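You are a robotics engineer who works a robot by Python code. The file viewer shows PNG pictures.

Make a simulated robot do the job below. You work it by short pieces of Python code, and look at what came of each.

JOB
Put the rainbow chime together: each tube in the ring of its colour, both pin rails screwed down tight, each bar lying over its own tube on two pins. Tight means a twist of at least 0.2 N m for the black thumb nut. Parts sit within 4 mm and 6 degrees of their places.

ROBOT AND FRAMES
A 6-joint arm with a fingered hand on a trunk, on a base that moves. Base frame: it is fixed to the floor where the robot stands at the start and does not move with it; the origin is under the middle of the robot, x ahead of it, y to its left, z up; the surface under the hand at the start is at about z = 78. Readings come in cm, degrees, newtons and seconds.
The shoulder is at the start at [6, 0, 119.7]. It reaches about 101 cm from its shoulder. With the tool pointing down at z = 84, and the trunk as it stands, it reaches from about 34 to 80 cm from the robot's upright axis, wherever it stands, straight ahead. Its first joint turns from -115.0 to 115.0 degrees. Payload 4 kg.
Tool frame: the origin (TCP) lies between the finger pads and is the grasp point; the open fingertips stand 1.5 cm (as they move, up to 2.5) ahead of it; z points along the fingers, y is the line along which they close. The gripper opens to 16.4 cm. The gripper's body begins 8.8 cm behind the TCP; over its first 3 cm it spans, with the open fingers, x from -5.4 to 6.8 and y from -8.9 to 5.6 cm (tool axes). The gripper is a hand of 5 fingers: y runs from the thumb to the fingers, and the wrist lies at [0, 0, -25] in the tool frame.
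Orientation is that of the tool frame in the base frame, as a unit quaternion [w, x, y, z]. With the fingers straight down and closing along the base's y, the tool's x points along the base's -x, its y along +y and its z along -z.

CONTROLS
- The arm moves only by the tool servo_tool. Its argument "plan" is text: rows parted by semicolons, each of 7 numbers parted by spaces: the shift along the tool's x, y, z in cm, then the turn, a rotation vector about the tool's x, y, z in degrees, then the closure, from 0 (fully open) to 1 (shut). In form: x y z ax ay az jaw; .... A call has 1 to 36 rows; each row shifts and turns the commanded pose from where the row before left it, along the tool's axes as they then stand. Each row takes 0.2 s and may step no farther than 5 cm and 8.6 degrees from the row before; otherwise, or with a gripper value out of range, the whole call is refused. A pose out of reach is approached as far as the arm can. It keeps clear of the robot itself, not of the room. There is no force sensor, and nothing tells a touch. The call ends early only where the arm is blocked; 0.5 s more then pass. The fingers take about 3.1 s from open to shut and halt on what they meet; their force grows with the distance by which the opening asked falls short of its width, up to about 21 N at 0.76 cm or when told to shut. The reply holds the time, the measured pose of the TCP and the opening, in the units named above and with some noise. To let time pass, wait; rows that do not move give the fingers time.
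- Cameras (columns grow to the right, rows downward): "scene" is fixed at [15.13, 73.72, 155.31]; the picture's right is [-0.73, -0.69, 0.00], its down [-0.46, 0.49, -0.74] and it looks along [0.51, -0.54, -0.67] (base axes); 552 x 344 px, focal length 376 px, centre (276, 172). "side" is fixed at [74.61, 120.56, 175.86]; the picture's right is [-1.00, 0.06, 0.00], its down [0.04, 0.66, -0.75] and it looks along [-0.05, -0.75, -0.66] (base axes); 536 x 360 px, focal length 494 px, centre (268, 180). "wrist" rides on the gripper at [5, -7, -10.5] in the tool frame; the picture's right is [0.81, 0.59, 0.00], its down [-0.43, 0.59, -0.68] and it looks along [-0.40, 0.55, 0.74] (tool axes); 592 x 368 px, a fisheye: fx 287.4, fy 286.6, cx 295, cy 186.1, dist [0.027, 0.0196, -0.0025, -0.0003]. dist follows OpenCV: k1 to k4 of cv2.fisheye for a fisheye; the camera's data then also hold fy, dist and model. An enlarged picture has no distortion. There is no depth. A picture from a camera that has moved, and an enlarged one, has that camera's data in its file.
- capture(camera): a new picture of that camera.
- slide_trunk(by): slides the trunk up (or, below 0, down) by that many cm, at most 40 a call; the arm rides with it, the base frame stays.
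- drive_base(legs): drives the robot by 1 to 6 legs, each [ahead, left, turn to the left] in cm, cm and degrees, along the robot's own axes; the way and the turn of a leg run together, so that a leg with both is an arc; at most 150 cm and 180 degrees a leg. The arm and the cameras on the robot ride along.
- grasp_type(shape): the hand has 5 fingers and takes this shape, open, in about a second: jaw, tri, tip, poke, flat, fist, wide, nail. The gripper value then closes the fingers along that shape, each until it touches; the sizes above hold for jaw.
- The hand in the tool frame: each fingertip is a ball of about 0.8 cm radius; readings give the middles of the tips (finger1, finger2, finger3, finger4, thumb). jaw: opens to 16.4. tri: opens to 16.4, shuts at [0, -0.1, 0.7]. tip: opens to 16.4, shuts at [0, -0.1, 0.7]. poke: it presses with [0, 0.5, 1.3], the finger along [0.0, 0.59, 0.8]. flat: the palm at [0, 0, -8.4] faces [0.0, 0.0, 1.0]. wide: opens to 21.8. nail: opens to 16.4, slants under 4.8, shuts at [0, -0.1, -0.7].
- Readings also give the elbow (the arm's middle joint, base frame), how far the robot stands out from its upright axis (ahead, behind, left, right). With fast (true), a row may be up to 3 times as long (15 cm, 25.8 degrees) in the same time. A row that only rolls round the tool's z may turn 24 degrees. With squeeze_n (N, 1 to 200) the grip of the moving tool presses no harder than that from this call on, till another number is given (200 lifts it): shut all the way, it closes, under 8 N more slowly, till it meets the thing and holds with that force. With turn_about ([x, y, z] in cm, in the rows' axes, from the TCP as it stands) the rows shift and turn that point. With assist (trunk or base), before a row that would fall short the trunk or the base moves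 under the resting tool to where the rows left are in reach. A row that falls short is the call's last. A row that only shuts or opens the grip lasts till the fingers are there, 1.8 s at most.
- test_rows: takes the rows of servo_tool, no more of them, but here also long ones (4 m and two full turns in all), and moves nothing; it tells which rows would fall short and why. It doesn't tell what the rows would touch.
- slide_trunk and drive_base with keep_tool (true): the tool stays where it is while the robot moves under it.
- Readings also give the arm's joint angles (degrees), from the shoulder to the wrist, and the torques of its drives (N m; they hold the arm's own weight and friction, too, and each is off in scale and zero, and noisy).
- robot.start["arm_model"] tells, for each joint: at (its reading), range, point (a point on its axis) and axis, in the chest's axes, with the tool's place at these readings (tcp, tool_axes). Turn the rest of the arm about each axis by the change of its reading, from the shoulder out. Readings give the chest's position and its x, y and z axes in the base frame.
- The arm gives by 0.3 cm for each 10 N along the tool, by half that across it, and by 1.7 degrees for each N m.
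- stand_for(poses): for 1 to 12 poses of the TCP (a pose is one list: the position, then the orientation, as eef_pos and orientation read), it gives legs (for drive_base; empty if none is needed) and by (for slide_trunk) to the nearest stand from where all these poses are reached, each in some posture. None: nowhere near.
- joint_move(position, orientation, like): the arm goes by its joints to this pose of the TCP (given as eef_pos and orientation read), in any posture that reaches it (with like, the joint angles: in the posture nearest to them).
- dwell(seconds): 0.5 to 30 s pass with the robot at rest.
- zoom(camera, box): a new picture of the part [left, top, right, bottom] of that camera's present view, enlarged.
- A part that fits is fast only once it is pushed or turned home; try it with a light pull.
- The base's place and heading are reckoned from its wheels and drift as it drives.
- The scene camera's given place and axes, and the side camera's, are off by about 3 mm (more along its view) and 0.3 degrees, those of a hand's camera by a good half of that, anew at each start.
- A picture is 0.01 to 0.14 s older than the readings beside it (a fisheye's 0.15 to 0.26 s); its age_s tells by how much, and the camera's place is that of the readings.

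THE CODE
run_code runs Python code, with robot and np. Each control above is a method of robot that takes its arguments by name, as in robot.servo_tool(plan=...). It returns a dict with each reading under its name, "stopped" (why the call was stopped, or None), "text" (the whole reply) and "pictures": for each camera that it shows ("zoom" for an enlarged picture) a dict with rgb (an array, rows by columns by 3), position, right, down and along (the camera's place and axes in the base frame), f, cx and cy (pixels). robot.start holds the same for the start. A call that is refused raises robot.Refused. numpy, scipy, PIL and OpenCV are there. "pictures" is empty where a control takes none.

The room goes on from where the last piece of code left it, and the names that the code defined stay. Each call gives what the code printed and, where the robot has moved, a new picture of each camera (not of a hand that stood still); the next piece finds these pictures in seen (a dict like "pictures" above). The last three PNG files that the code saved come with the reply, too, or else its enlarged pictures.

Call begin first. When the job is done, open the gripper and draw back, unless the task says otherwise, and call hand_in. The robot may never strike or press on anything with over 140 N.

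Request:
begin()

```text
The code runs in /workdir/runs/start0.
time: 0.0
eef_pos: [49.42, 1.92, 113.16]
orientation: [0.0, -0.001, 1.0, -0.001]
gripper_width: 16.41
shape: jaw
fingertips: [[8.57, -2.85, 0.62], [5.27, 7.27, 0.7], [-5.31, 7.25, 0.7], [-8.51, -2.74, 0.73], [-0.1, -8.98, 0.76]]
joint angles: [-2.3, 3.9, 0.0, 115.5, 0.0, 60.6, -87.7]
joint torques: [-0.44, -12.1, -0.13, -8.51, -0.12, 0.14, 0.09]
elbow: [12.22, 0.13, 154.34]
trunk travel left (down, up): [-72.5, 26.5]
robot x, y, heading: [0.07, -0.05, -0.0]
stands out: [59.1, 30.8, 30.8, 30.8]
chest position: [0.09, 0.12, 119.62]
chest axes: [[1.0, 0.0, -0.0009], [0.0, 1.0, -0.0009], [0.0009, 0.0009, 1.0]]
at 0 s; pictures: scene, wrist, side
```

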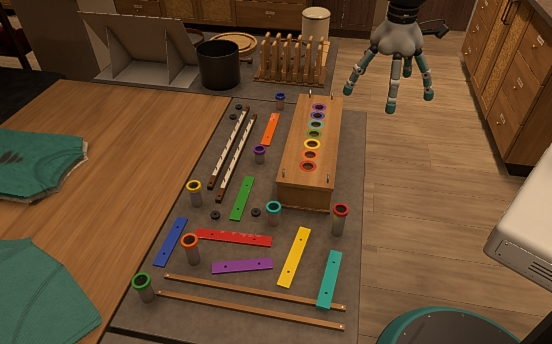

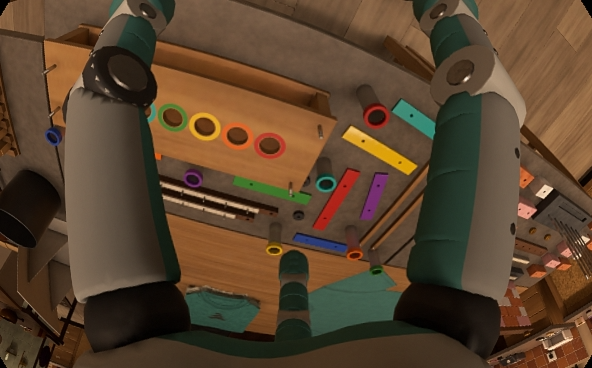

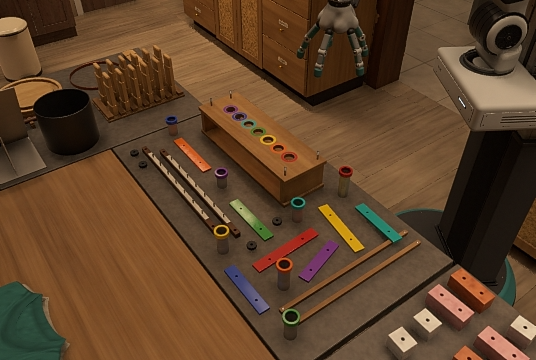

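```python
import json
print(robot.start.keys())
print(robot.start['arm_model'])
for k,v in robot.start['pictures'].items():
    print(k,{a:b for a,b in v.items() if a!='rgb'})
from PIL import Image
def sv(p,name):
    Image.fromarray(p['rgb']).save(name)
r=robot.zoom(camera='scene',box=[190,80,370,230]); sv(r['pictures']['zoom'],'a.png'); print({a:b for a,b in r['pictures']['zoom'].items() if a!='rgb'}, r['pictures']['zoom']['rgb'].shape)
r=robot.zoom(camera='scene',box=[120,170,370,344]); sv(r['pictures']['zoom'],'b.png')
r=robot.zoom(camera='side',box=[120,90,340,260]); sv(r['pictures']['zoom'],'c.png')
```

```text
dict_keys(['stopped', 'text', 'time', 'eef_pos', 'orientation', 'gripper_width', 'shape', 'fingertips', 'joint angles', 'joint torques', 'elbow', 'trunk travel left (down, up)', 'robot x, y, heading', 'stands out', 'chest position', 'chest axes', 'pictures', 'arm_model'])
{'at': [-2.32, 3.87, 0.0, 115.49, -0.01, 60.63, -87.67], 'range': [[-112.0, 112.0], [-18.0, 155.0], [0.0, 0.0], [2.0, 147.0], [-164.0, 164.0], [-81.0, 81.0], [-172.0, 172.0]], 'point': [[5.9, -0.1, -9.96], [5.89, -0.11, 0.04], [6.59, -0.09, 10.6], [12.12, 0.11, 34.98], [25.29, 0.65, 32.04], [49.24, 1.64, 18.59], [49.25, 1.64, 11.59]], 'axis': [[0.0009, 0.0009, -1.0], [-0.0405, 0.9992, 0.0009], [0.0, 0.0, 0.0], [-0.0405, 0.9992, 0.0009], [0.8713, 0.0358, -0.4895], [-0.0406, 0.9992, 0.0008], [0.001, 0.0008, -1.0]], 'slides': [False, False, False, False, False, False, False], 'tcp': [49.27, 1.66, -6.41], 'tool_axes': [[-1.0, 0.0, -0.001], [0.0, 1.0, 0.0008], [0.001, 0.0008, -1.0]]}
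scene {'position': array([ 15.13,  73.72, 155.31]), 'right': array([-0.7254, -0.6883,  0.    ]), 'down': array([-0.4629,  0.4878, -0.7401]), 'along': array([ 0.5094, -0.5369, -0.6725]), 'f': 375.6, 'cx': 276.0, 'cy': 172.0, 'age_s': 0.113}
wrist {'position': array([ 44.57,  -4.97, 123.75]), 'right': array([-8.090e-01,  5.878e-01,  2.000e-04]), 'down': array([0.4332, 0.5958, 0.6762]), 'along': array([ 0.3974,  0.5472, -0.7367]), 'f': 287.4, 'cx': 295.0, 'cy': 186.1, 'fy': 286.6, 'dist': array([ 0.027 ,  0.0196, -0.0025, -0.0003]), 'model': 'fisheye', 'age_s': 0.223}
side {'position': array([ 74.61, 120.56, 175.86]), 'right': array([-0.9981,  0.0619,  0.    ]), 'down': array([ 0.0411,  0.6621, -0.7483]), 'along': array([-0.0463, -0.7468, -0.6634]), 'f': 494.5, 'cx': 268.0, 'cy': 180.0, 'age_s': 0.114}
{'position': array([ 15.13,  73.72, 155.31]), 'right': array([-0.7254, -0.6883,  0.    ]), 'down': array([-0.4629,  0.4878, -0.7401]), 'along': array([ 0.5094, -0.5369, -0.6725]), 'f': 861.3, 'cx': 266.8, 'cy': 211.0, 'age_s': 0.113} (344, 552, 3)
at 0 s; pictures: a.png, b.png, c.png
```

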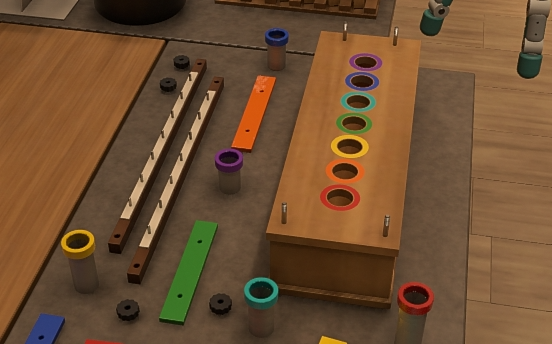

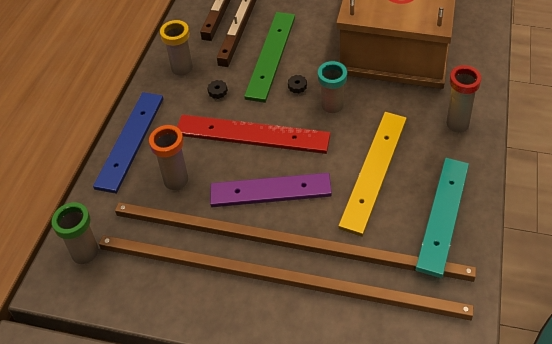

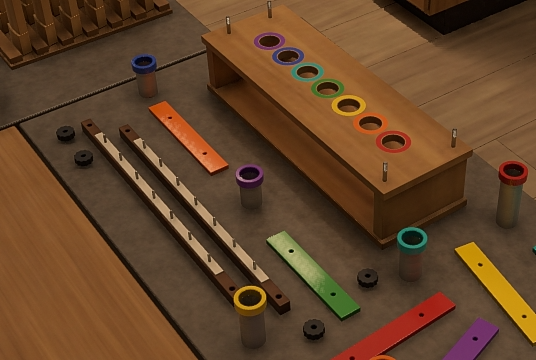

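```python
r=robot.zoom(camera='side',box=[270,190,440,330]); sv(r['pictures']['zoom'],'a.png')
r=robot.zoom(camera='side',box=[125,135,215,195]); sv(r['pictures']['zoom'],'b.png')
r=robot.zoom(camera='side',box=[200,195,290,255]); sv(r['pictures']['zoom'],'c.png')
```

```text
at 0 s; pictures: a.png, b.png, c.png
```

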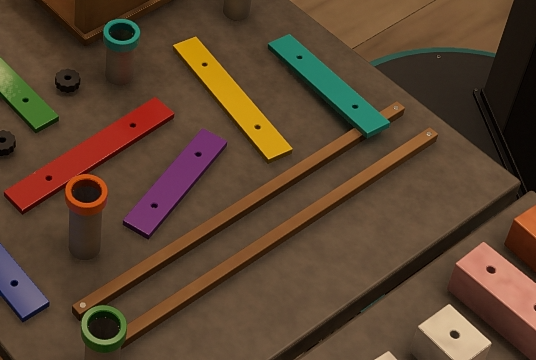

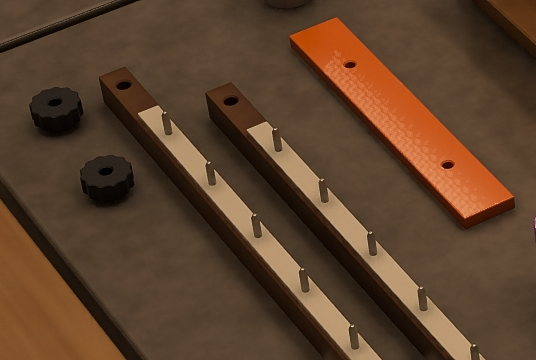

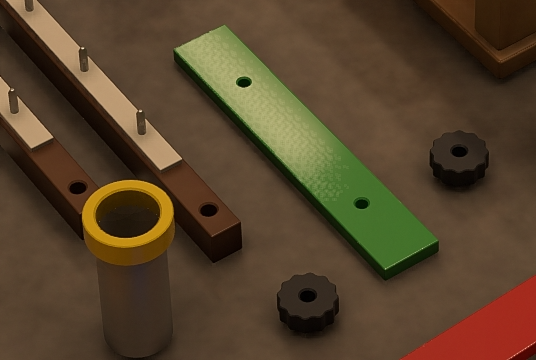

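```python
r=robot.zoom(camera='side',box=[255,135,345,205]); sv(r['pictures']['zoom'],'a.png')
r=robot.zoom(camera='wrist',box=[230,80,400,200]); sv(r['pictures']['zoom'],'b.png');print({a:b for a,b in r['pictures']['zoom'].items() if a!='rgb'})
r=robot.zoom(camera='scene',box=[285,240,375,340]); sv(r['pictures']['zoom'],'c.png')
```

```text
{'position': array([ 44.57,  -4.97, 123.75]), 'right': array([-8.090e-01,  5.878e-01,  2.000e-04]), 'down': array([0.4332, 0.5958, 0.6762]), 'along': array([ 0.3974,  0.5472, -0.7367]), 'f': 927.9, 'cx': 222.4, 'cy': 459.5, 'age_s': 0.223}
at 0 s; pictures: a.png, b.png, c.png
```

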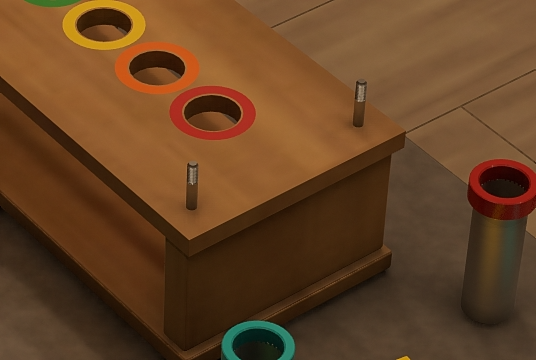

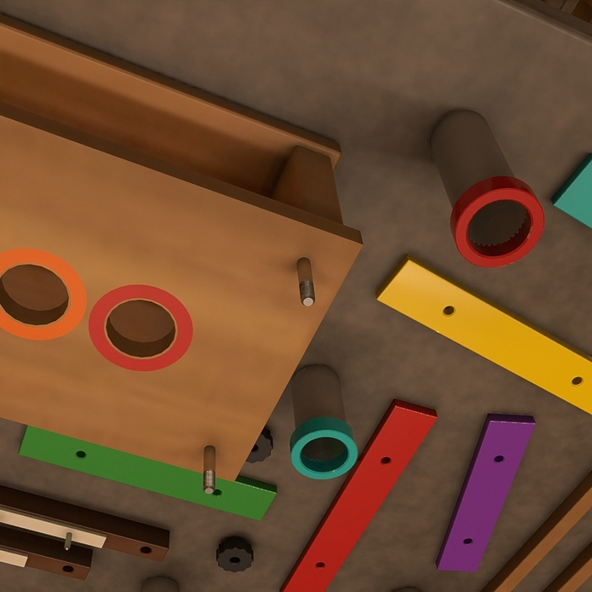

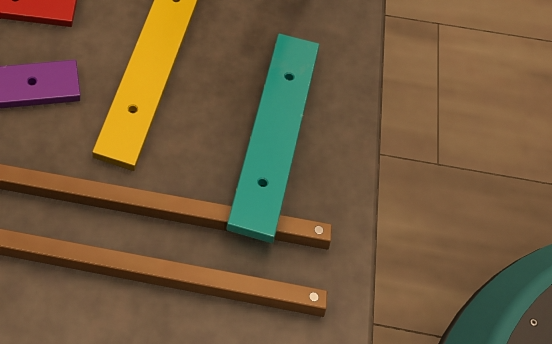

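```python
import time, os
print(os.getcwd())
lib = r'''
import numpy as np, cv2, time
from PIL import Image, ImageDraw
from scipy.spatial.transform import Rotation as Rot
np.set_printoptions(precision=3, suppress=True, linewidth=160)
def q2R(q): return Rot.from_quat([q[1],q[2],q[3],q[0]]).as_matrix()
def R2q(R):
    q=Rot.from_matrix(R).as_quat(); return [q[3],q[0],q[1],q[2]]
def Rz(a): return Rot.from_euler('z',a,degrees=True).as_matrix()
RD=np.diag([-1.,1,-1])
def down(yaw): return Rz(yaw)@RD
def camR(p):
    M=np.array([p['right'],p['down'],p['along']],float).T
    U,S,V=np.linalg.svd(M); return U@V
def ray(p,uv):
    u,v=uv
    if p.get('model')=='fisheye':
        K=np.array([[p['f'],0,p['cx']],[0,p['fy'],p['cy']],[0,0,1]])
        x,y=cv2.fisheye.undistortPoints(np.array([[[u,v]]],float),K,np.array(p['dist']))[0,0]
    else:
        x=(u-p['cx'])/p['f']; y=(v-p['cy'])/p.get('fy',p['f'])
    d=camR(p)@np.array([x,y,1.]); return np.array(p['position'],float),d/np.linalg.norm(d)
def proj(p,P):
    P=np.array(P,float); one=P.ndim==1
    c=(P.reshape(-1,3)-p['position'])@camR(p)
    if p.get('model')=='fisheye':
        r=np.hypot(c[:,0],c[:,1])+1e-12; th=np.arctan2(r,c[:,2]); k=p['dist']
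        td=th*(1+k[0]*th**2+k[1]*th**4+k[2]*th**6+k[3]*th**8)
        o=np.c_[p['cx']+p['f']*td*c[:,0]/r,p['cy']+p['fy']*td*c[:,1]/r]
    else:
        o=np.c_[p['cx']+p['f']*c[:,0]/c[:,2],p['cy']+p.get('fy',p['f'])*c[:,1]/c[:,2]]
    return o[0] if one else o
def onz(p,uv,z):
    o,d=ray(p,uv); return o+d*(z-o[2])/d[2]
def tri(obs):
    A=np.zeros((3,3));b=np.zeros(3);rs=[ray(p,uv) for p,uv in obs]
    for o,d in rs:
        M=np.eye(3)-np.outer(d,d);A+=M;b+=M@o
    X=np.linalg.solve(A,b)
    return X,np.array([np.linalg.norm(np.cross(X-o,d)) for o,d in rs])
def sv(p,name,s=1):
    im=Image.fromarray(p['rgb'] if isinstance(p,dict) else p)
    if s!=1: im=im.resize((int(im.width*s),int(im.height*s)),Image.LANCZOS)
    im.save(name)
'''
open('lib.py','w').write(lib); exec(lib)
S0=robot.start['pictures']['scene']; D0=robot.start['pictures']['side']; W0=robot.start['pictures']['wrist']
pts={'tube_red':((341,209),(346,171)),'tube_teal':((273.5,206.5),(298.5,202)),'tube_yel':((194,186),(222,231)),'tube_or':((190,241),(284.5,264.5)),'tube_gr':((142,280.5),(291,316.5)),'tube_pur':((260,149),(221.5,172)),'tube_blue':((280,96),(172,119.5)),
'ring_red':((308,166),(289.5,156.5)),'ring_pur':((319,107),(230.5,109.5)),'nut1':((215.5,214),(252,244.5)),'nut2':((256,211.5),(277,220.5)),'nut3':((239,106),(134.5,152.5)),'nut4':((233,116),(143,163.5))}
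for k,(a,b) in pts.items(): print(k,*tri([(S0,a),(D0,b)]))
```

```text
/workdir/runs/start0
tube_red [46.442 17.44  86.366] [0.039 0.039]
tube_teal [60.611 26.678 84.049] [0.113 0.113]
tube_yel [80.823 36.463 84.712] [0.099 0.099]
tube_or [66.267 48.556 85.45 ] [0.142 0.142]
tube_gr [66.012 61.603 84.327] [0.084 0.084]
tube_pur [81.314 11.137 82.399] [0.082 0.082]
tube_blue [ 97.672 -15.488  83.01 ] [0.182 0.182]
ring_red [61.734 11.891 87.76 ] [0.109 0.109]
ring_pur [ 78.334 -13.672  87.44 ] [0.069 0.069]
nut1 [73.491 35.965 78.629] [0.039 0.039]
nut2 [66.373 27.627 78.382] [0.061 0.061]
nut3 [109.309  -5.185  78.169] [0.004 0.004]
nut4 [105.812   0.901  78.351] [0.112 0.112]
at 0 s; pictures: none, as the robot has not moved
```

```python
lib2=r'''
def ortho(p,z,x0,x1,y0,y1,res=10,grid=None):
    # picture: up = +x, left = +y
    H=int((x1-x0)*res);W=int((y1-y0)*res)
    ys=y1-(np.arange(W))/res; xs=x1-(np.arange(H))/res
    X,Y=np.meshgrid(xs,ys,indexing='ij')
    P=np.c_[X.ravel(),Y.ravel(),np.full(X.size,z)]
    uv=proj(p,P).reshape(H,W,2).astype(np.float32)
    im=cv2.remap(p['rgb'],uv[...,0],uv[...,1],cv2.INTER_CUBIC)
    if grid: im=gridon(im,x0,x1,y0,y1,res,grid)
    return im
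def gridon(im,x0,x1,y0,y1,res,grid):
    I=Image.fromarray(im);d=ImageDraw.Draw(I,'RGBA')
    for x in np.arange(np.ceil(x0/grid)*grid,x1,grid):
        r=(x1-x)*res; d.line([0,r,I.width,r],fill=(255,255,255,50)); d.text((2,r),'%g'%round(x,2),fill=(255,255,0))
    for y in np.arange(np.ceil(y0/grid)*grid,y1,grid):
        c=(y1-y)*res; d.line([c,0,c,I.height],fill=(255,255,255,50)); d.text((c,2),'%g'%round(y,2),fill=(255,255,0))
    return np.array(I)
'''
open('lib2.py','w').write(lib2); exec(lib2)
def mosaic(cam,boxes,z,x0,x1,y0,y1,res):
    out=None
    for b in boxes:
        p=robot.zoom(camera=cam,box=b)['pictures']['zoom']
        im=ortho(p,z,x0,x1,y0,y1,res)
        q=dict(p);q['rgb']=np.full_like(p['rgb'],255); m=ortho(q,z,x0,x1,y0,y1,res).min(2)>250
        if out is None: out=np.zeros_like(im)
        out[m]=im[m]
    return out
im=mosaic('side',[[0,0,536,360],[100,80,300,214],[200,80,400,214],[160,170,360,304],[260,170,460,304],[200,226,400,360]],78,25,120,-30,75,10)
sv(gridon(im,25,120,-30,75,10,5),'a.png')
im=mosaic('scene',[[0,0,552,344],[180,70,380,195],[150,140,380,283],[100,200,380,344]],78,25,120,-30,75,10)
sv(gridon(im,25,120,-30,75,10,5),'b.png')
```

```text
at 0 s; pictures: a.png, b.png
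```

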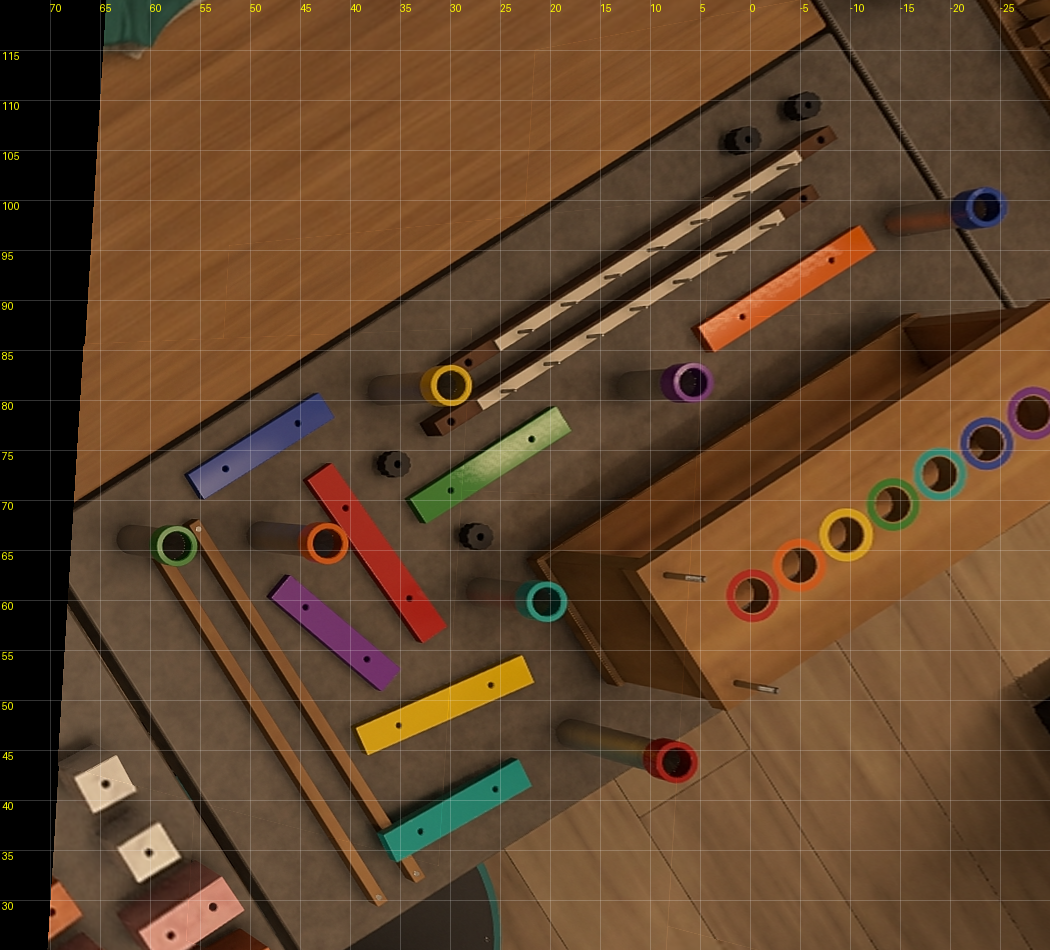

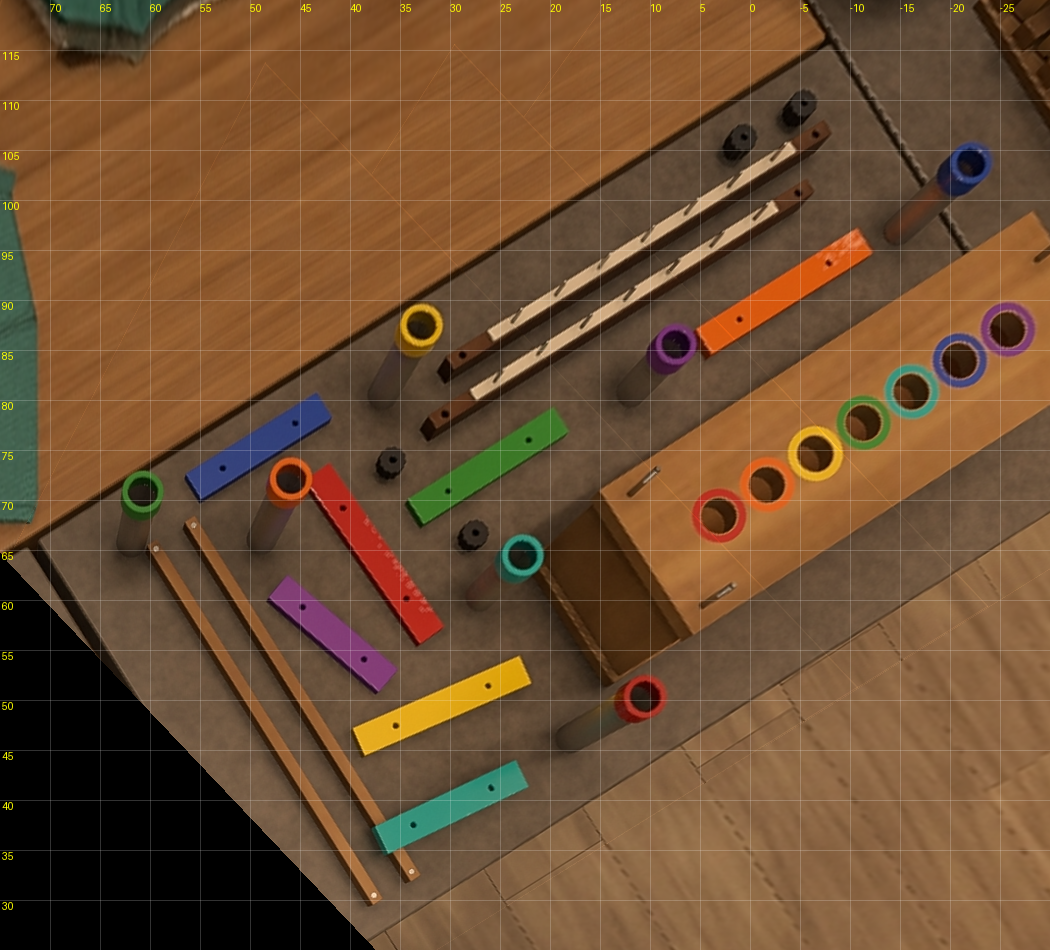

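```python
r=robot.zoom(camera='side',box=[336,0,536,360]); sv(r['pictures']['zoom'],'a.png',1.5)
r=robot.zoom(camera='wrist',box=[300,0,592,200]); sv(r['pictures']['zoom'],'b.png',1.5)
r=robot.zoom(camera='wrist',box=[20,0,320,200]); sv(r['pictures']['zoom'],'c.png',1.5)
for P in [[66,61.6,84],[109.3,-5.2,79],[94.5,11,79],[70,-1,90]]:
    print(robot.stand_for(poses=[P+[0,0,1,0]])['text'])
```

```text
legs: [[37.5, 7.5, 0.0]]
by: 0.0
legs: [[45.0, -7.5, 0.0]]
by: 0.0
legs: [[30.0, 0.0, 0.0]]
by: -10.0
legs: [[7.5, 0.0, 0.0]]
by: 0.0
at 0 s; pictures: scene, wrist, side, a.png, b.png, c.png
```

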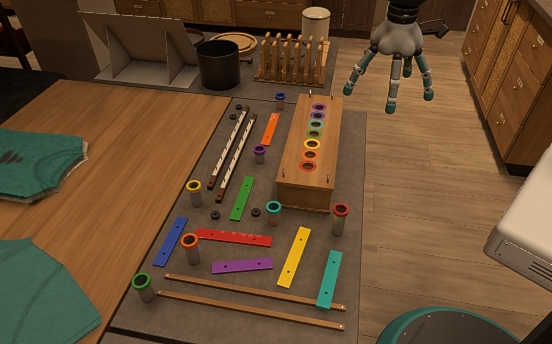

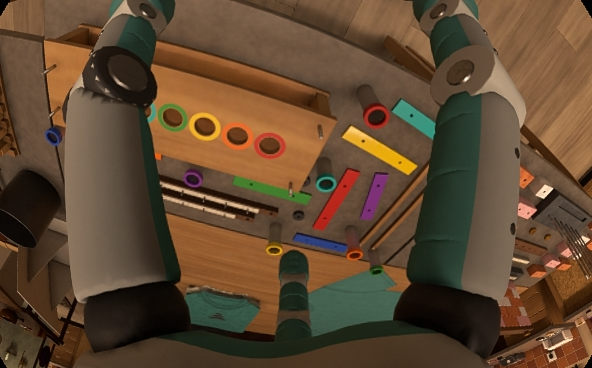

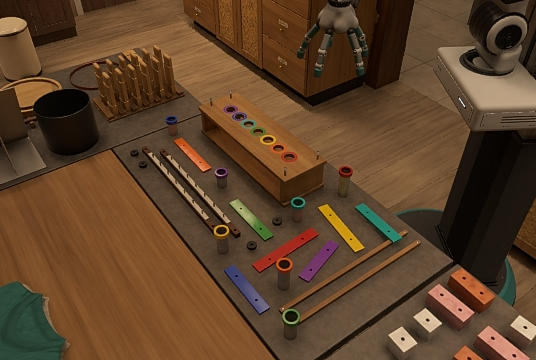

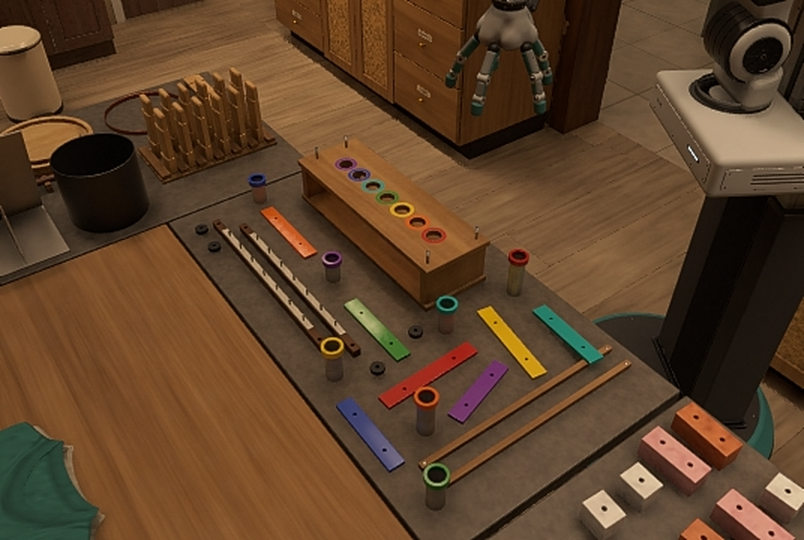

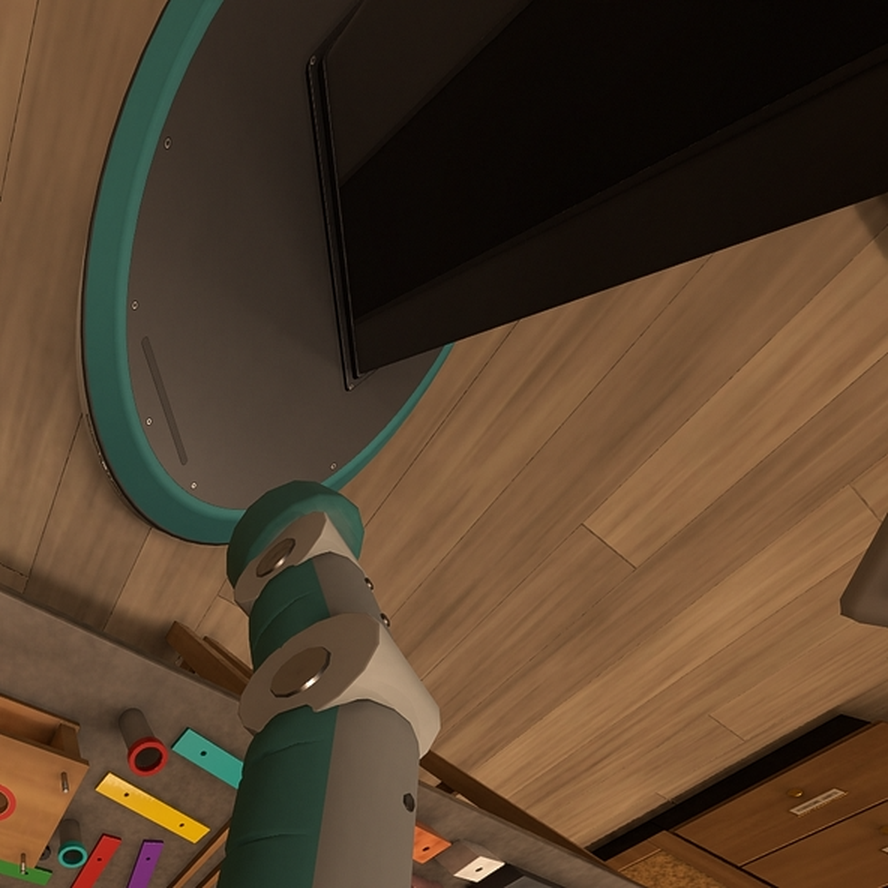

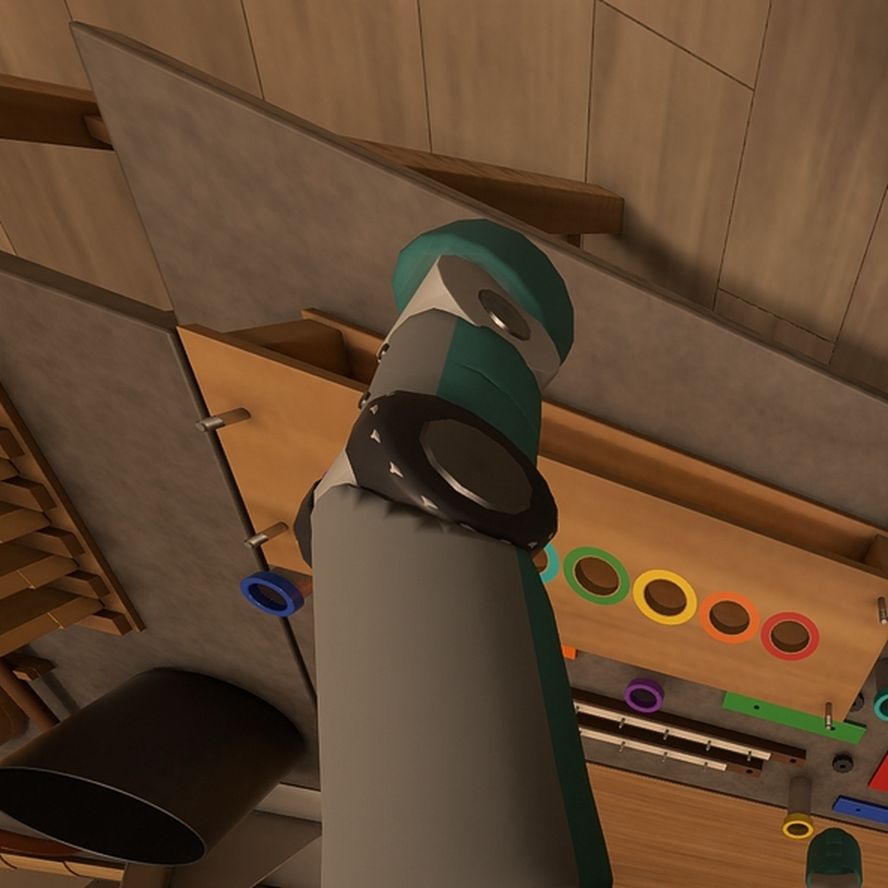

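```python
lib3=r'''
class St: pass
if 'G' not in globals():
    G=St(); G.last=robot.start; G.jaw=0.0; G.log=[]
def upd(r):
    if 'eef_pos' in r: G.last=r
    return r
def pose(r=None):
    r=r or G.last
    return np.array(r['eef_pos'],float),q2R(r['orientation'])
def yawof(R):
    M=R@RD.T; return np.degrees(np.arctan2(M[1,0]-M[0,1],M[0,0]+M[1,1]))
def tiltof(R): return np.degrees(np.arccos(np.clip(-R[2,2],-1,1)))
def st(r=None):
    r=r or G.last; p,R=pose(r)
    print('t %.1f pos'%r['time'],p,'yaw %.2f tilt %.2f'%(yawof(R),tiltof(R)),'w',r['gripper_width'],'J',r['joint angles'],'T',r['joint torques'],'STOP '+str(r['stopped']) if r['stopped'] else '')
def mkrows(p0,R0,p1,R1,jaw,step=4.0,astep=7.5,n=None,rv=None):
    if rv is None: rv=Rot.from_matrix(R0.T@R1).as_rotvec()
    ang=np.degrees(np.linalg.norm(rv)); d=np.linalg.norm(p1-p0)
    if n is None: n=max(1,int(np.ceil(max(d/step,ang/astep))))
    rows=[];R=R0
    for i in range(n):
        s=R.T@(p1-p0)/n
        rows.append(list(s)+list(np.degrees(rv)/n)+[jaw])
        R=R@Rot.from_rotvec(rv/n).as_matrix()
    return rows
def txt(rows): return '; '.join(' '.join('%.4f'%v for v in r) for r in rows)
def servo(rows,**kw):
    for i in range(0,len(rows),36):
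        r=upd(robot.servo_tool(plan=txt(rows[i:i+36]),**kw))
        G.jaw=rows[min(i+35,len(rows)-1)][6]
        if r['stopped']: print('STOPPED',r['stopped']); break
    return r
'''
open('lib3.py','w').write(lib3); exec(lib3)
for i in range(4):
    r=servo([[0,0,0,0,0,0,0]]); st(); print(r['orientation'])
print(r['text'])
print(onz(W0,(385,42),0))
```

```text
t 1.1 pos [ 49.33   1.76 113.12] yaw 0.11 tilt 0.16 w 16.41 J [-2.2, 3.7, 0.0, 115.7, -0.1, 60.7, -87.8] T [-0.75, -11.88, -0.07, -8.87, -0.08, 0.19, 0.1] 
[-0.001, -0.001, 1.0, -0.001]
t 1.4 pos [ 49.35   1.78 113.13] yaw 0.11 tilt 0.16 w 16.41 J [-2.2, 3.7, 0.0, 115.6, -0.1, 60.7, -87.7] T [-0.44, -11.75, -0.06, -8.64, -0.12, 0.14, 0.09] 
[-0.001, -0.001, 1.0, -0.001]
t 1.7 pos [ 49.35   1.78 113.13] yaw 0.11 tilt 0.16 w 16.41 J [-2.2, 3.7, 0.0, 115.6, -0.1, 60.7, -87.7] T [-0.42, -12.02, -0.13, -8.5, -0.08, 0.12, 0.09] 
[-0.001, -0.001, 1.0, -0.001]
t 2.0 pos [ 49.35   1.78 113.13] yaw 0.11 tilt 0.16 w 16.41 J [-2.2, 3.7, 0.0, 115.6, -0.1, 60.7, -87.7] T [-0.4, -12.22, -0.03, -8.48, -0.1, 0.09, 0.07] 
[-0.001, -0.001, 1.0, -0.001]
time: 2.0
eef_pos: [49.35, 1.78, 113.13]
orientation: [-0.001, -0.001, 1.0, -0.001]
gripper_width: 16.41
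shape: jaw
fingertips: [[8.57, -2.85, 0.62], [5.27, 7.27, 0.7], [-5.31, 7.25, 0.7], [-8.51, -2.74, 0.73], [-0.1, -8.98, 0.76]]
joint angles: [-2.2, 3.7, 0.0, 115.6, -0.1, 60.7, -87.7]
joint torques: [-0.4, -12.22, -0.03, -8.48, -0.1, 0.09, 0.07]
elbow: [12.14, 0.37, 154.82]
joints allow a turn about the tool's z of: [260.0, -80.0]
trunk travel left (down, up): [-72.5, 26.5]
robot x, y, heading: [0.07, -0.05, -0.0]
stands out: [59.0, 30.8, 30.8, 30.8]
chest position: [0.09, 0.12, 119.62]
chest axes: [[1.0, 0.0, -0.0009], [0.0, 1.0, -0.0009], [0.0009, 0.0009, 1.0]]
[30.155 41.308  0.   ]
at 2 s; pictures: scene, wrist, side
```

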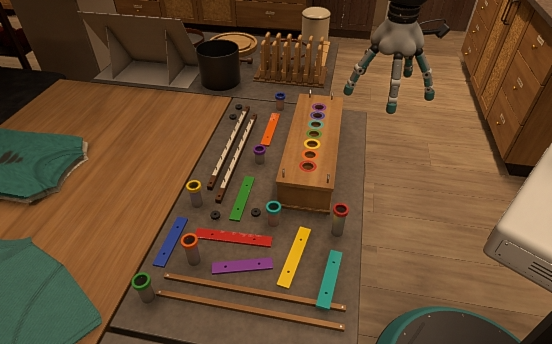

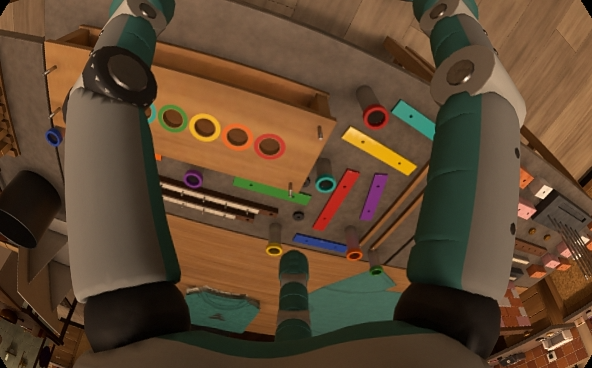

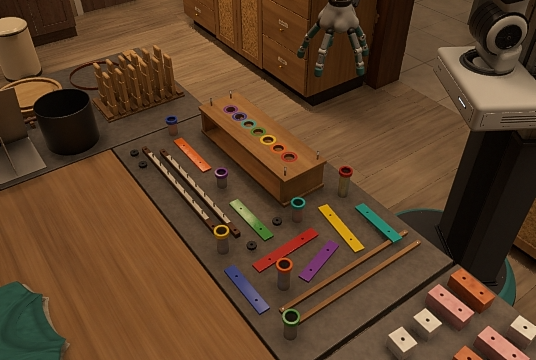

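```python
def goto(p,yaw=None,R=None,jaw=None,step=4.0,astep=7.5,n=None,**kw):
    p0,R0=pose()
    R1=R if R is not None else (down(yaw) if yaw is not None else R0)
    jaw=G.jaw if jaw is None else jaw
    return servo(mkrows(p0,R0,np.array(p,float),R1,jaw,step,astep,n),**kw)
r=goto([36,-26,108],yaw=-15); st()
r=upd(robot.grasp_type(shape='tri')); print(r['text'])
W1=robot.capture(camera='wrist')['pictures']['wrist']; sv(W1,'a.png',2)
```

```text
t 4.6 pos [ 36.08 -26.03 108.09] yaw -15.17 tilt 0.11 w 16.41 J [40.9, 2.3, 0.0, 125.4, 0.0, 52.2, -115.7] T [-0.69, -10.75, -0.16, -8.16, -0.17, 0.04, 0.13] 
time: 5.5
eef_pos: [36.08, -26.04, 108.1]
orientation: [0.0, 0.133, 0.991, 0.0]
gripper_width: 16.41
shape: tri
fingertips: [[10.82, -3.55, -0.7], [5.27, 7.27, 0.7], [-5.31, 7.25, 0.7], [-10.78, -3.46, -0.72], [-0.1, -8.98, 0.76]]
joint angles: [40.9, 2.3, 0.0, 125.4, 0.0, 52.2, -115.7]
joint torques: [-0.4, -10.97, -0.09, -7.89, -0.1, 0.12, 0.07]
elbow: [10.04, -3.57, 154.71]
trunk travel left (down, up): [-72.5, 26.5]
robot x, y, heading: [0.07, -0.05, -0.0]
stands out: [46.9, 30.8, 30.8, 35.8]
chest position: [0.11, 0.05, 119.65]
chest axes: [[1.0, 0.0, -0.0005], [0.0, 1.0, -0.0001], [0.0005, 0.0001, 1.0]]
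at 6 s; pictures: scene, wrist, side, a.png
```

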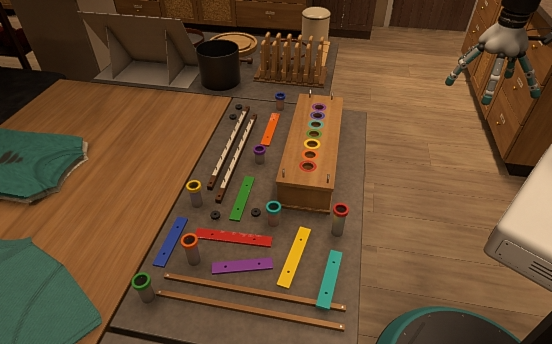

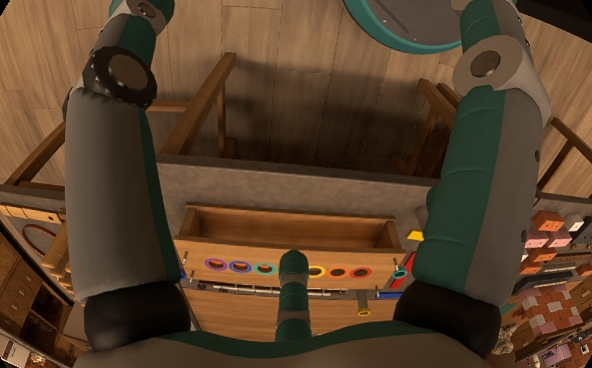

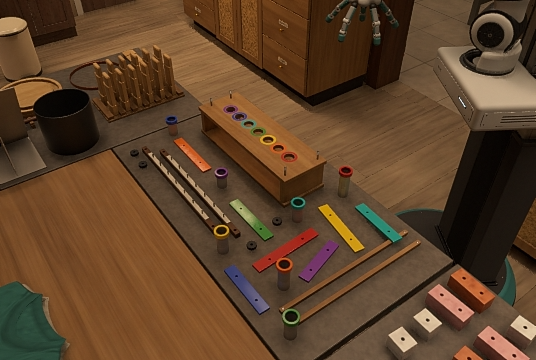

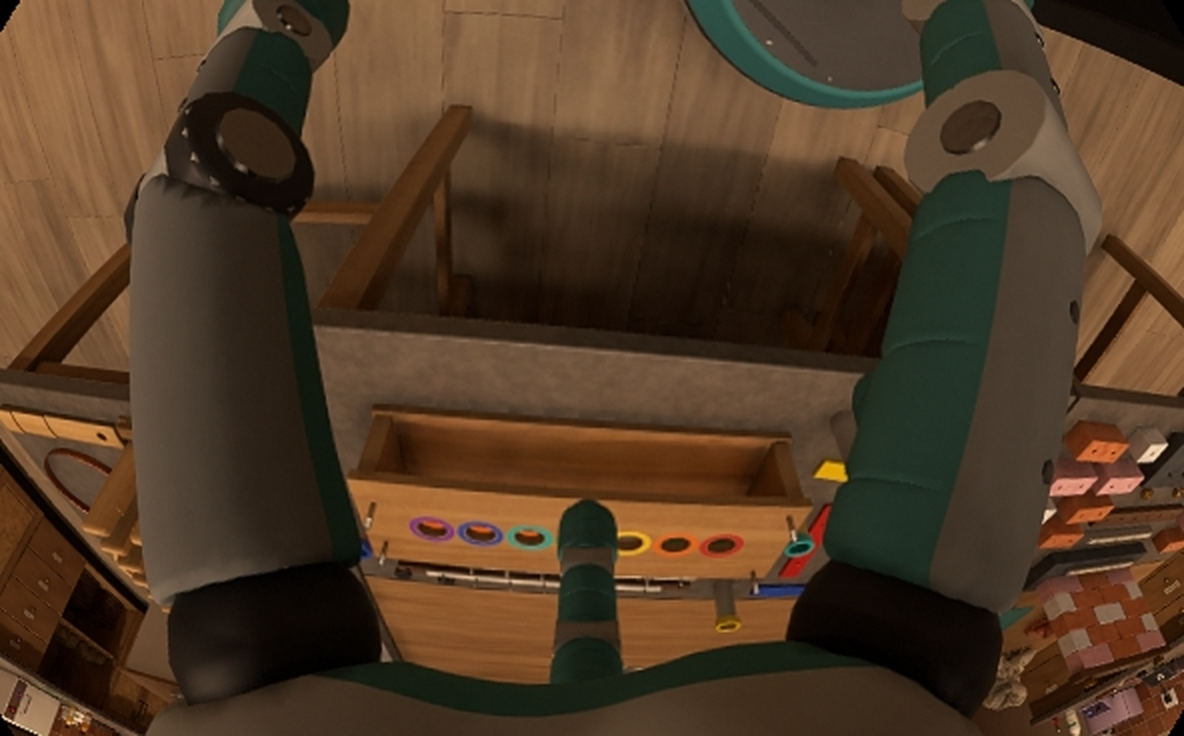

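```python
def ab(P,th=32.5):
    n=np.array([np.cos(np.radians(th)),np.sin(np.radians(th))]);t=np.array([-n[1],n[0]])
    return np.array([n@P[:2],t@P[:2]])
for uv in [(472,108),(448,106),(838,160),(856,158),(470,278),(790,312)]:
    P=onz(W1,np.array(uv)/2,0); print(P,ab(P))
for uv in [(318,310),(600,328),(880,360)]:
    P=onz(W1,np.array(uv)/2,77.5); print('edge',P,ab(P))
im=ortho(W1,0,-20,120,-80,80,6,10); sv(im,'a.png')
# chest corners
print(tri([(S0,(485,250)),(D0,(471,129))]))
print(onz(D0,(471,129),113),onz(D0,(471,117),119),onz(D0,(436,51),119))
```

```text
[ 71.21  -29.081   0.   ] [ 44.432 -62.788]
[ 73.804 -33.508   0.   ] [ 44.241 -67.915]
[28.143 39.651  0.   ] [45.04 18.32]
[24.675 42.451  0.   ] [43.619 22.545]
[107.972  -6.06    0.   ] [ 87.806 -63.124]
[63.767 64.692  0.   ] [88.54  20.298]
edge [ 68.601 -32.657  77.5  ] [ 40.311 -64.402]
edge [ 53.861 -10.376  77.5  ] [ 39.851 -37.691]
edge [38.566 14.533 77.5  ] [40.335 -8.465]
(array([ 15.788,  19.727, 100.919]), array([0.076, 0.076]))
[ 25.256  35.881 113.   ] [ 28.44   39.907 119.   ] [ 26.504  11.438 119.   ]
at 6 s; pictures: a.png
```

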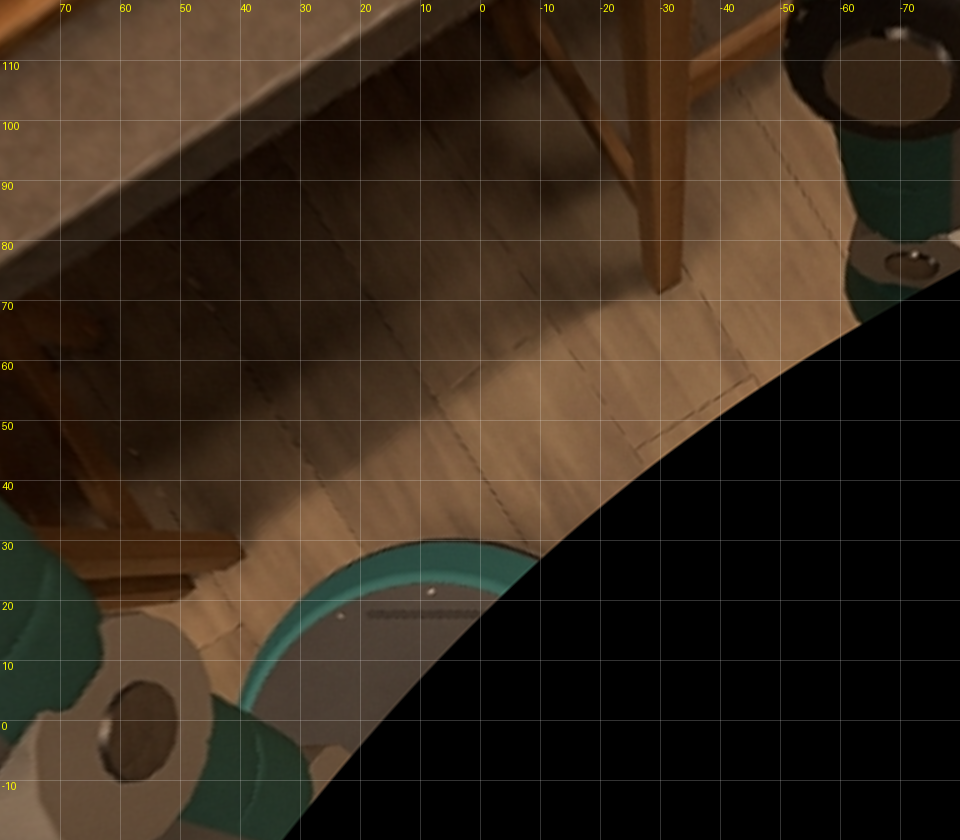

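```python
r=goto([45,-5,115],yaw=0); st()
r=upd(robot.drive_base(legs=[[0,0,32.5],[0,-24,0],[12,0,0]])); print(r['text'])
```

```text
t 7.8 pos [ 44.99  -4.88 114.97] yaw 0.00 tilt 0.26 w 16.39 J [7.5, -3.8, 0.0, 121.2, 0.3, 62.6, -97.6] T [-0.19, -9.6, -0.12, -8.76, -0.03, 0.19, 0.05] 
time: 12.5
eef_pos: [63.4, 6.65, 114.87]
orientation: [-0.001, -0.288, 0.958, 0.001]
gripper_width: 16.39
shape: tri
fingertips: [[11.3, -3.7, -1.12], [5.27, 7.27, 0.7], [-5.31, 7.25, 0.7], [-11.31, -3.71, -1.06], [-0.1, -8.98, 0.76]]
joint angles: [7.5, -3.7, 0.0, 121.2, 0.3, 62.6, -97.6]
joint torques: [-0.46, -10.12, -0.1, -8.6, -0.11, 0.13, 0.09]
elbow: [29.6, -10.03, 155.2]
trunk travel left (down, up): [-72.5, 26.5]
robot x, y, heading: [23.32, -13.77, 33.5]
stands out: [57.6, 34.4, 30.8, 31.2]
chest position: [23.23, -13.88, 119.73]
chest axes: [[0.8341, 0.5516, -0.001], [-0.5516, 0.8341, -0.0007], [0.0005, 0.0012, 1.0]]
at 13 s; pictures: scene, wrist, side
```

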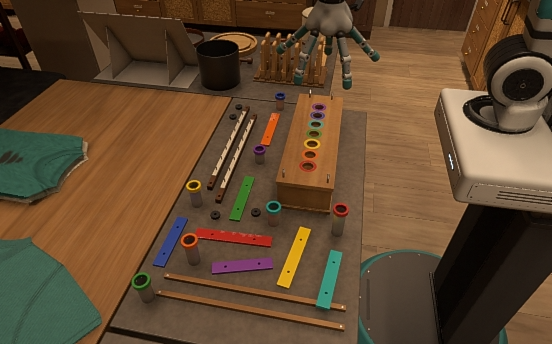

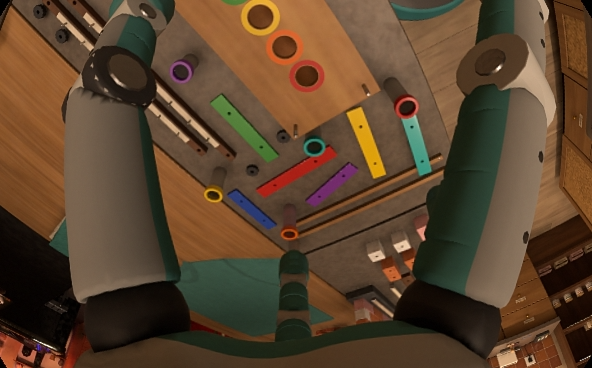

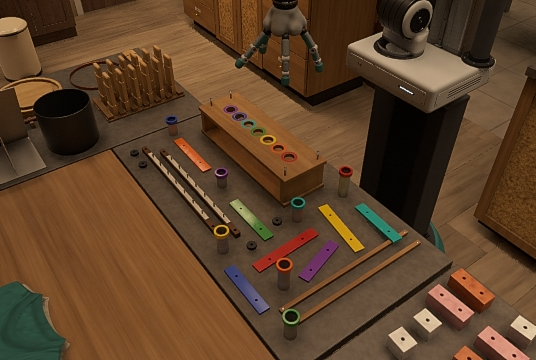

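```python
TH=32.5
nv=np.array([np.cos(np.radians(TH)),np.sin(np.radians(TH)),0]);tv=np.array([-nv[1],nv[0],0])
def W(a,b,z): return a*nv+b*tv+np.array([0,0,z])
def test(p,yaw=None,R=None):
    p0,R0=pose(); R1=R if R is not None else down(yaw)
    rows=mkrows(p0,R0,np.array(p,float),R1,G.jaw,n=1)
    return robot.test_rows(plan=txt(rows))['text']
for da in [7,9]:
  print('--',da)
  for nm,(a,b,z) in dict(red=(48.5,-10.2,85),gr=(88.8,16.5,83),grup=(88.8,16.5,98),nut3=(89.4,-63.1,78),nut3up=(89.4,-63.1,95),stud=(52.8,-17.5,89),studup=(52.8,-17.5,96),ring=(58.5,-23,95),teal=(49.3,4.2,78)).items():
    print(nm,test(W(a-da,b,z),33).replace('\n',' | '))
```

```text
-- 7
red would fall short: row 1 (row 1: joint 3 at its end (1 is at the shoulder); short by 10.8 cm and 0.0 degrees; the last pose is in reach with the trunk moved by 5.0 cm; with assist the robot looks for a place from which the rows are in reach) | fingertips at the last pose, as now bent (base frame): [[33.0, 4.6, 86.2], [32.0, 17.1, 84.4], [40.9, 22.9, 84.4], [51.9, 16.9, 86.2], [45.3, 6.3, 84.4]]
gr would fall short: row 1 (row 1: the arm is stretched; short by 0.4 cm and 0.0 degrees; the last pose is in reach with the trunk moved by -5.0 cm; with assist the robot looks for a place from which the rows are in reach) | fingertips at the last pose, as now bent (base frame): [[52.6, 48.8, 84.2], [51.7, 61.3, 82.5], [60.6, 67.0, 82.5], [71.6, 61.1, 84.2], [65.0, 50.5, 82.4]]
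grup every row is in reach | fingertips at the last pose, as now bent (base frame): [[52.6, 48.7, 99.2], [51.7, 61.2, 97.5], [60.6, 67.0, 97.5], [71.6, 61.0, 99.2], [65.0, 50.4, 97.4]]
nut3 would fall short: row 1 (row 1: the arm is stretched; short by 1.1 cm and 0.0 degrees; the last pose is in reach with the trunk moved by -5.0 cm; with assist the robot looks for a place from which the rows are in reach) | fingertips at the last pose, as now bent (base frame): [[95.9, -18.1, 79.1], [94.9, -5.6, 77.3], [103.8, 0.2, 77.3], [114.8, -5.8, 79.1], [108.2, -16.3, 77.3]]
nut3up every row is in reach | fingertips at the last pose, as now bent (base frame): [[95.9, -18.1, 96.1], [94.9, -5.6, 94.3], [103.8, 0.2, 94.3], [114.8, -5.8, 96.1], [108.2, -16.4, 94.3]]
stud would fall short: row 1 (row 1: joint 3 at its end (1 is at the shoulder); short by 1.1 cm and 0.0 degrees; the last pose is in reach with the trunk moved by 5.0 cm; with assist the robot looks for a place from which the rows are in reach) | fingertips at the last pose, as now bent (base frame): [[40.5, 0.7, 90.2], [39.6, 13.2, 88.4], [48.4, 19.0, 88.4], [59.5, 13.0, 90.2], [52.9, 2.5, 88.4]]
studup would fall short: row 1 (row 1: joint 3 at its end (1 is at the shoulder); short by 2.1 cm and 0.0 degrees; the last pose is in reach with the trunk moved by -10.0 cm; with assist the robot looks for a place from which the rows are in reach) | fingertips at the last pose, as now bent (base frame): [[40.5, 0.7, 97.2], [39.6, 13.2, 95.4], [48.4, 19.0, 95.4], [59.5, 13.0, 97.2], [52.9, 2.4, 95.4]]
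ring every row is in reach | fingertips at the last pose, as now bent (base frame): [[48.3, -0.8, 96.1], [47.3, 11.6, 94.4], [56.2, 17.4, 94.4], [67.2, 11.5, 96.2], [60.6, 0.9, 94.3]]
teal every row is in reach | fingertips at the last pose, as now bent (base frame): [[25.9, 17.2, 79.2], [24.9, 29.7, 77.4], [33.8, 35.5, 77.4], [44.9, 29.5, 79.2], [38.3, 18.9, 77.4]]
-- 9
red would fall short: row 1 (row 1: joint 3 at its end (1 is at the shoulder); short by 16.0 cm and 0.0 degrees; the last pose is in reach with the trunk moved by 5.0 cm; with assist the robot looks for a place from which the rows are in reach) | fingertips at the last pose, as now bent (base frame): [[31.3, 3.5, 86.2], [30.3, 16.0, 84.4], [39.2, 21.8, 84.4], [50.2, 15.8, 86.2], [43.6, 5.2, 84.4]]
gr every row is in reach | fingertips at the last pose, as now bent (base frame): [[50.9, 47.7, 84.2], [50.0, 60.2, 82.5], [58.9, 66.0, 82.5], [69.9, 60.0, 84.2], [63.3, 49.4, 82.4]]
grup every row is in reach | fingertips at the last pose, as now bent (base frame): [[50.9, 47.7, 99.2], [50.0, 60.2, 97.5], [58.9, 65.9, 97.5], [69.9, 60.0, 99.2], [63.3, 49.4, 97.4]]
nut3 every row is in reach | fingertips at the last pose, as now bent (base frame): [[94.2, -19.1, 79.1], [93.2, -6.6, 77.3], [102.1, -0.9, 77.3], [113.1, -6.8, 79.1], [106.5, -17.4, 77.3]]
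nut3up every row is in reach | fingertips at the last pose, as now bent (base frame): [[94.2, -19.2, 96.1], [93.2, -6.7, 94.3], [102.1, -0.9, 94.3], [113.1, -6.9, 96.1], [106.6, -17.4, 94.3]]
stud would fall short: row 1 (row 1: joint 3 at its end (1 is at the shoulder); short by 7.8 cm and 0.0 degrees; the last pose is in reach with the trunk moved by 10.0 cm; with assist the robot looks for a place from which the rows are in reach) | fingertips at the last pose, as now bent (base frame): [[38.8, -0.3, 90.1], [37.9, 12.2, 88.4], [46.8, 17.9, 88.4], [57.8, 12.0, 90.2], [51.2, 1.4, 88.3]]
studup would fall short: row 1 (row 1: joint 3 at its end (1 is at the shoulder); short by 5.5 cm and 0.0 degrees; the last pose is in reach with the trunk moved by 15.0 cm; with assist the robot looks for a place from which the rows are in reach) | fingertips at the last pose, as now bent (base frame): [[38.8, -0.3, 97.1], [37.9, 12.1, 95.4], [46.8, 17.9, 95.4], [57.8, 12.0, 97.2], [51.2, 1.4, 95.3]]
ring every row is in reach | fingertips at the last pose, as now bent (base frame): [[46.6, -1.9, 96.1], [45.6, 10.6, 94.4], [54.5, 16.3, 94.4], [65.6, 10.4, 96.2], [59.0, -0.2, 94.3]]
teal every row is in reach | fingertips at the last pose, as now bent (base frame): [[24.2, 16.1, 79.2], [23.3, 28.6, 77.4], [32.1, 34.4, 77.4], [43.2, 28.4, 79.2], [36.6, 17.8, 77.4]]
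at 13 s; pictures: scene, wrist, side
```

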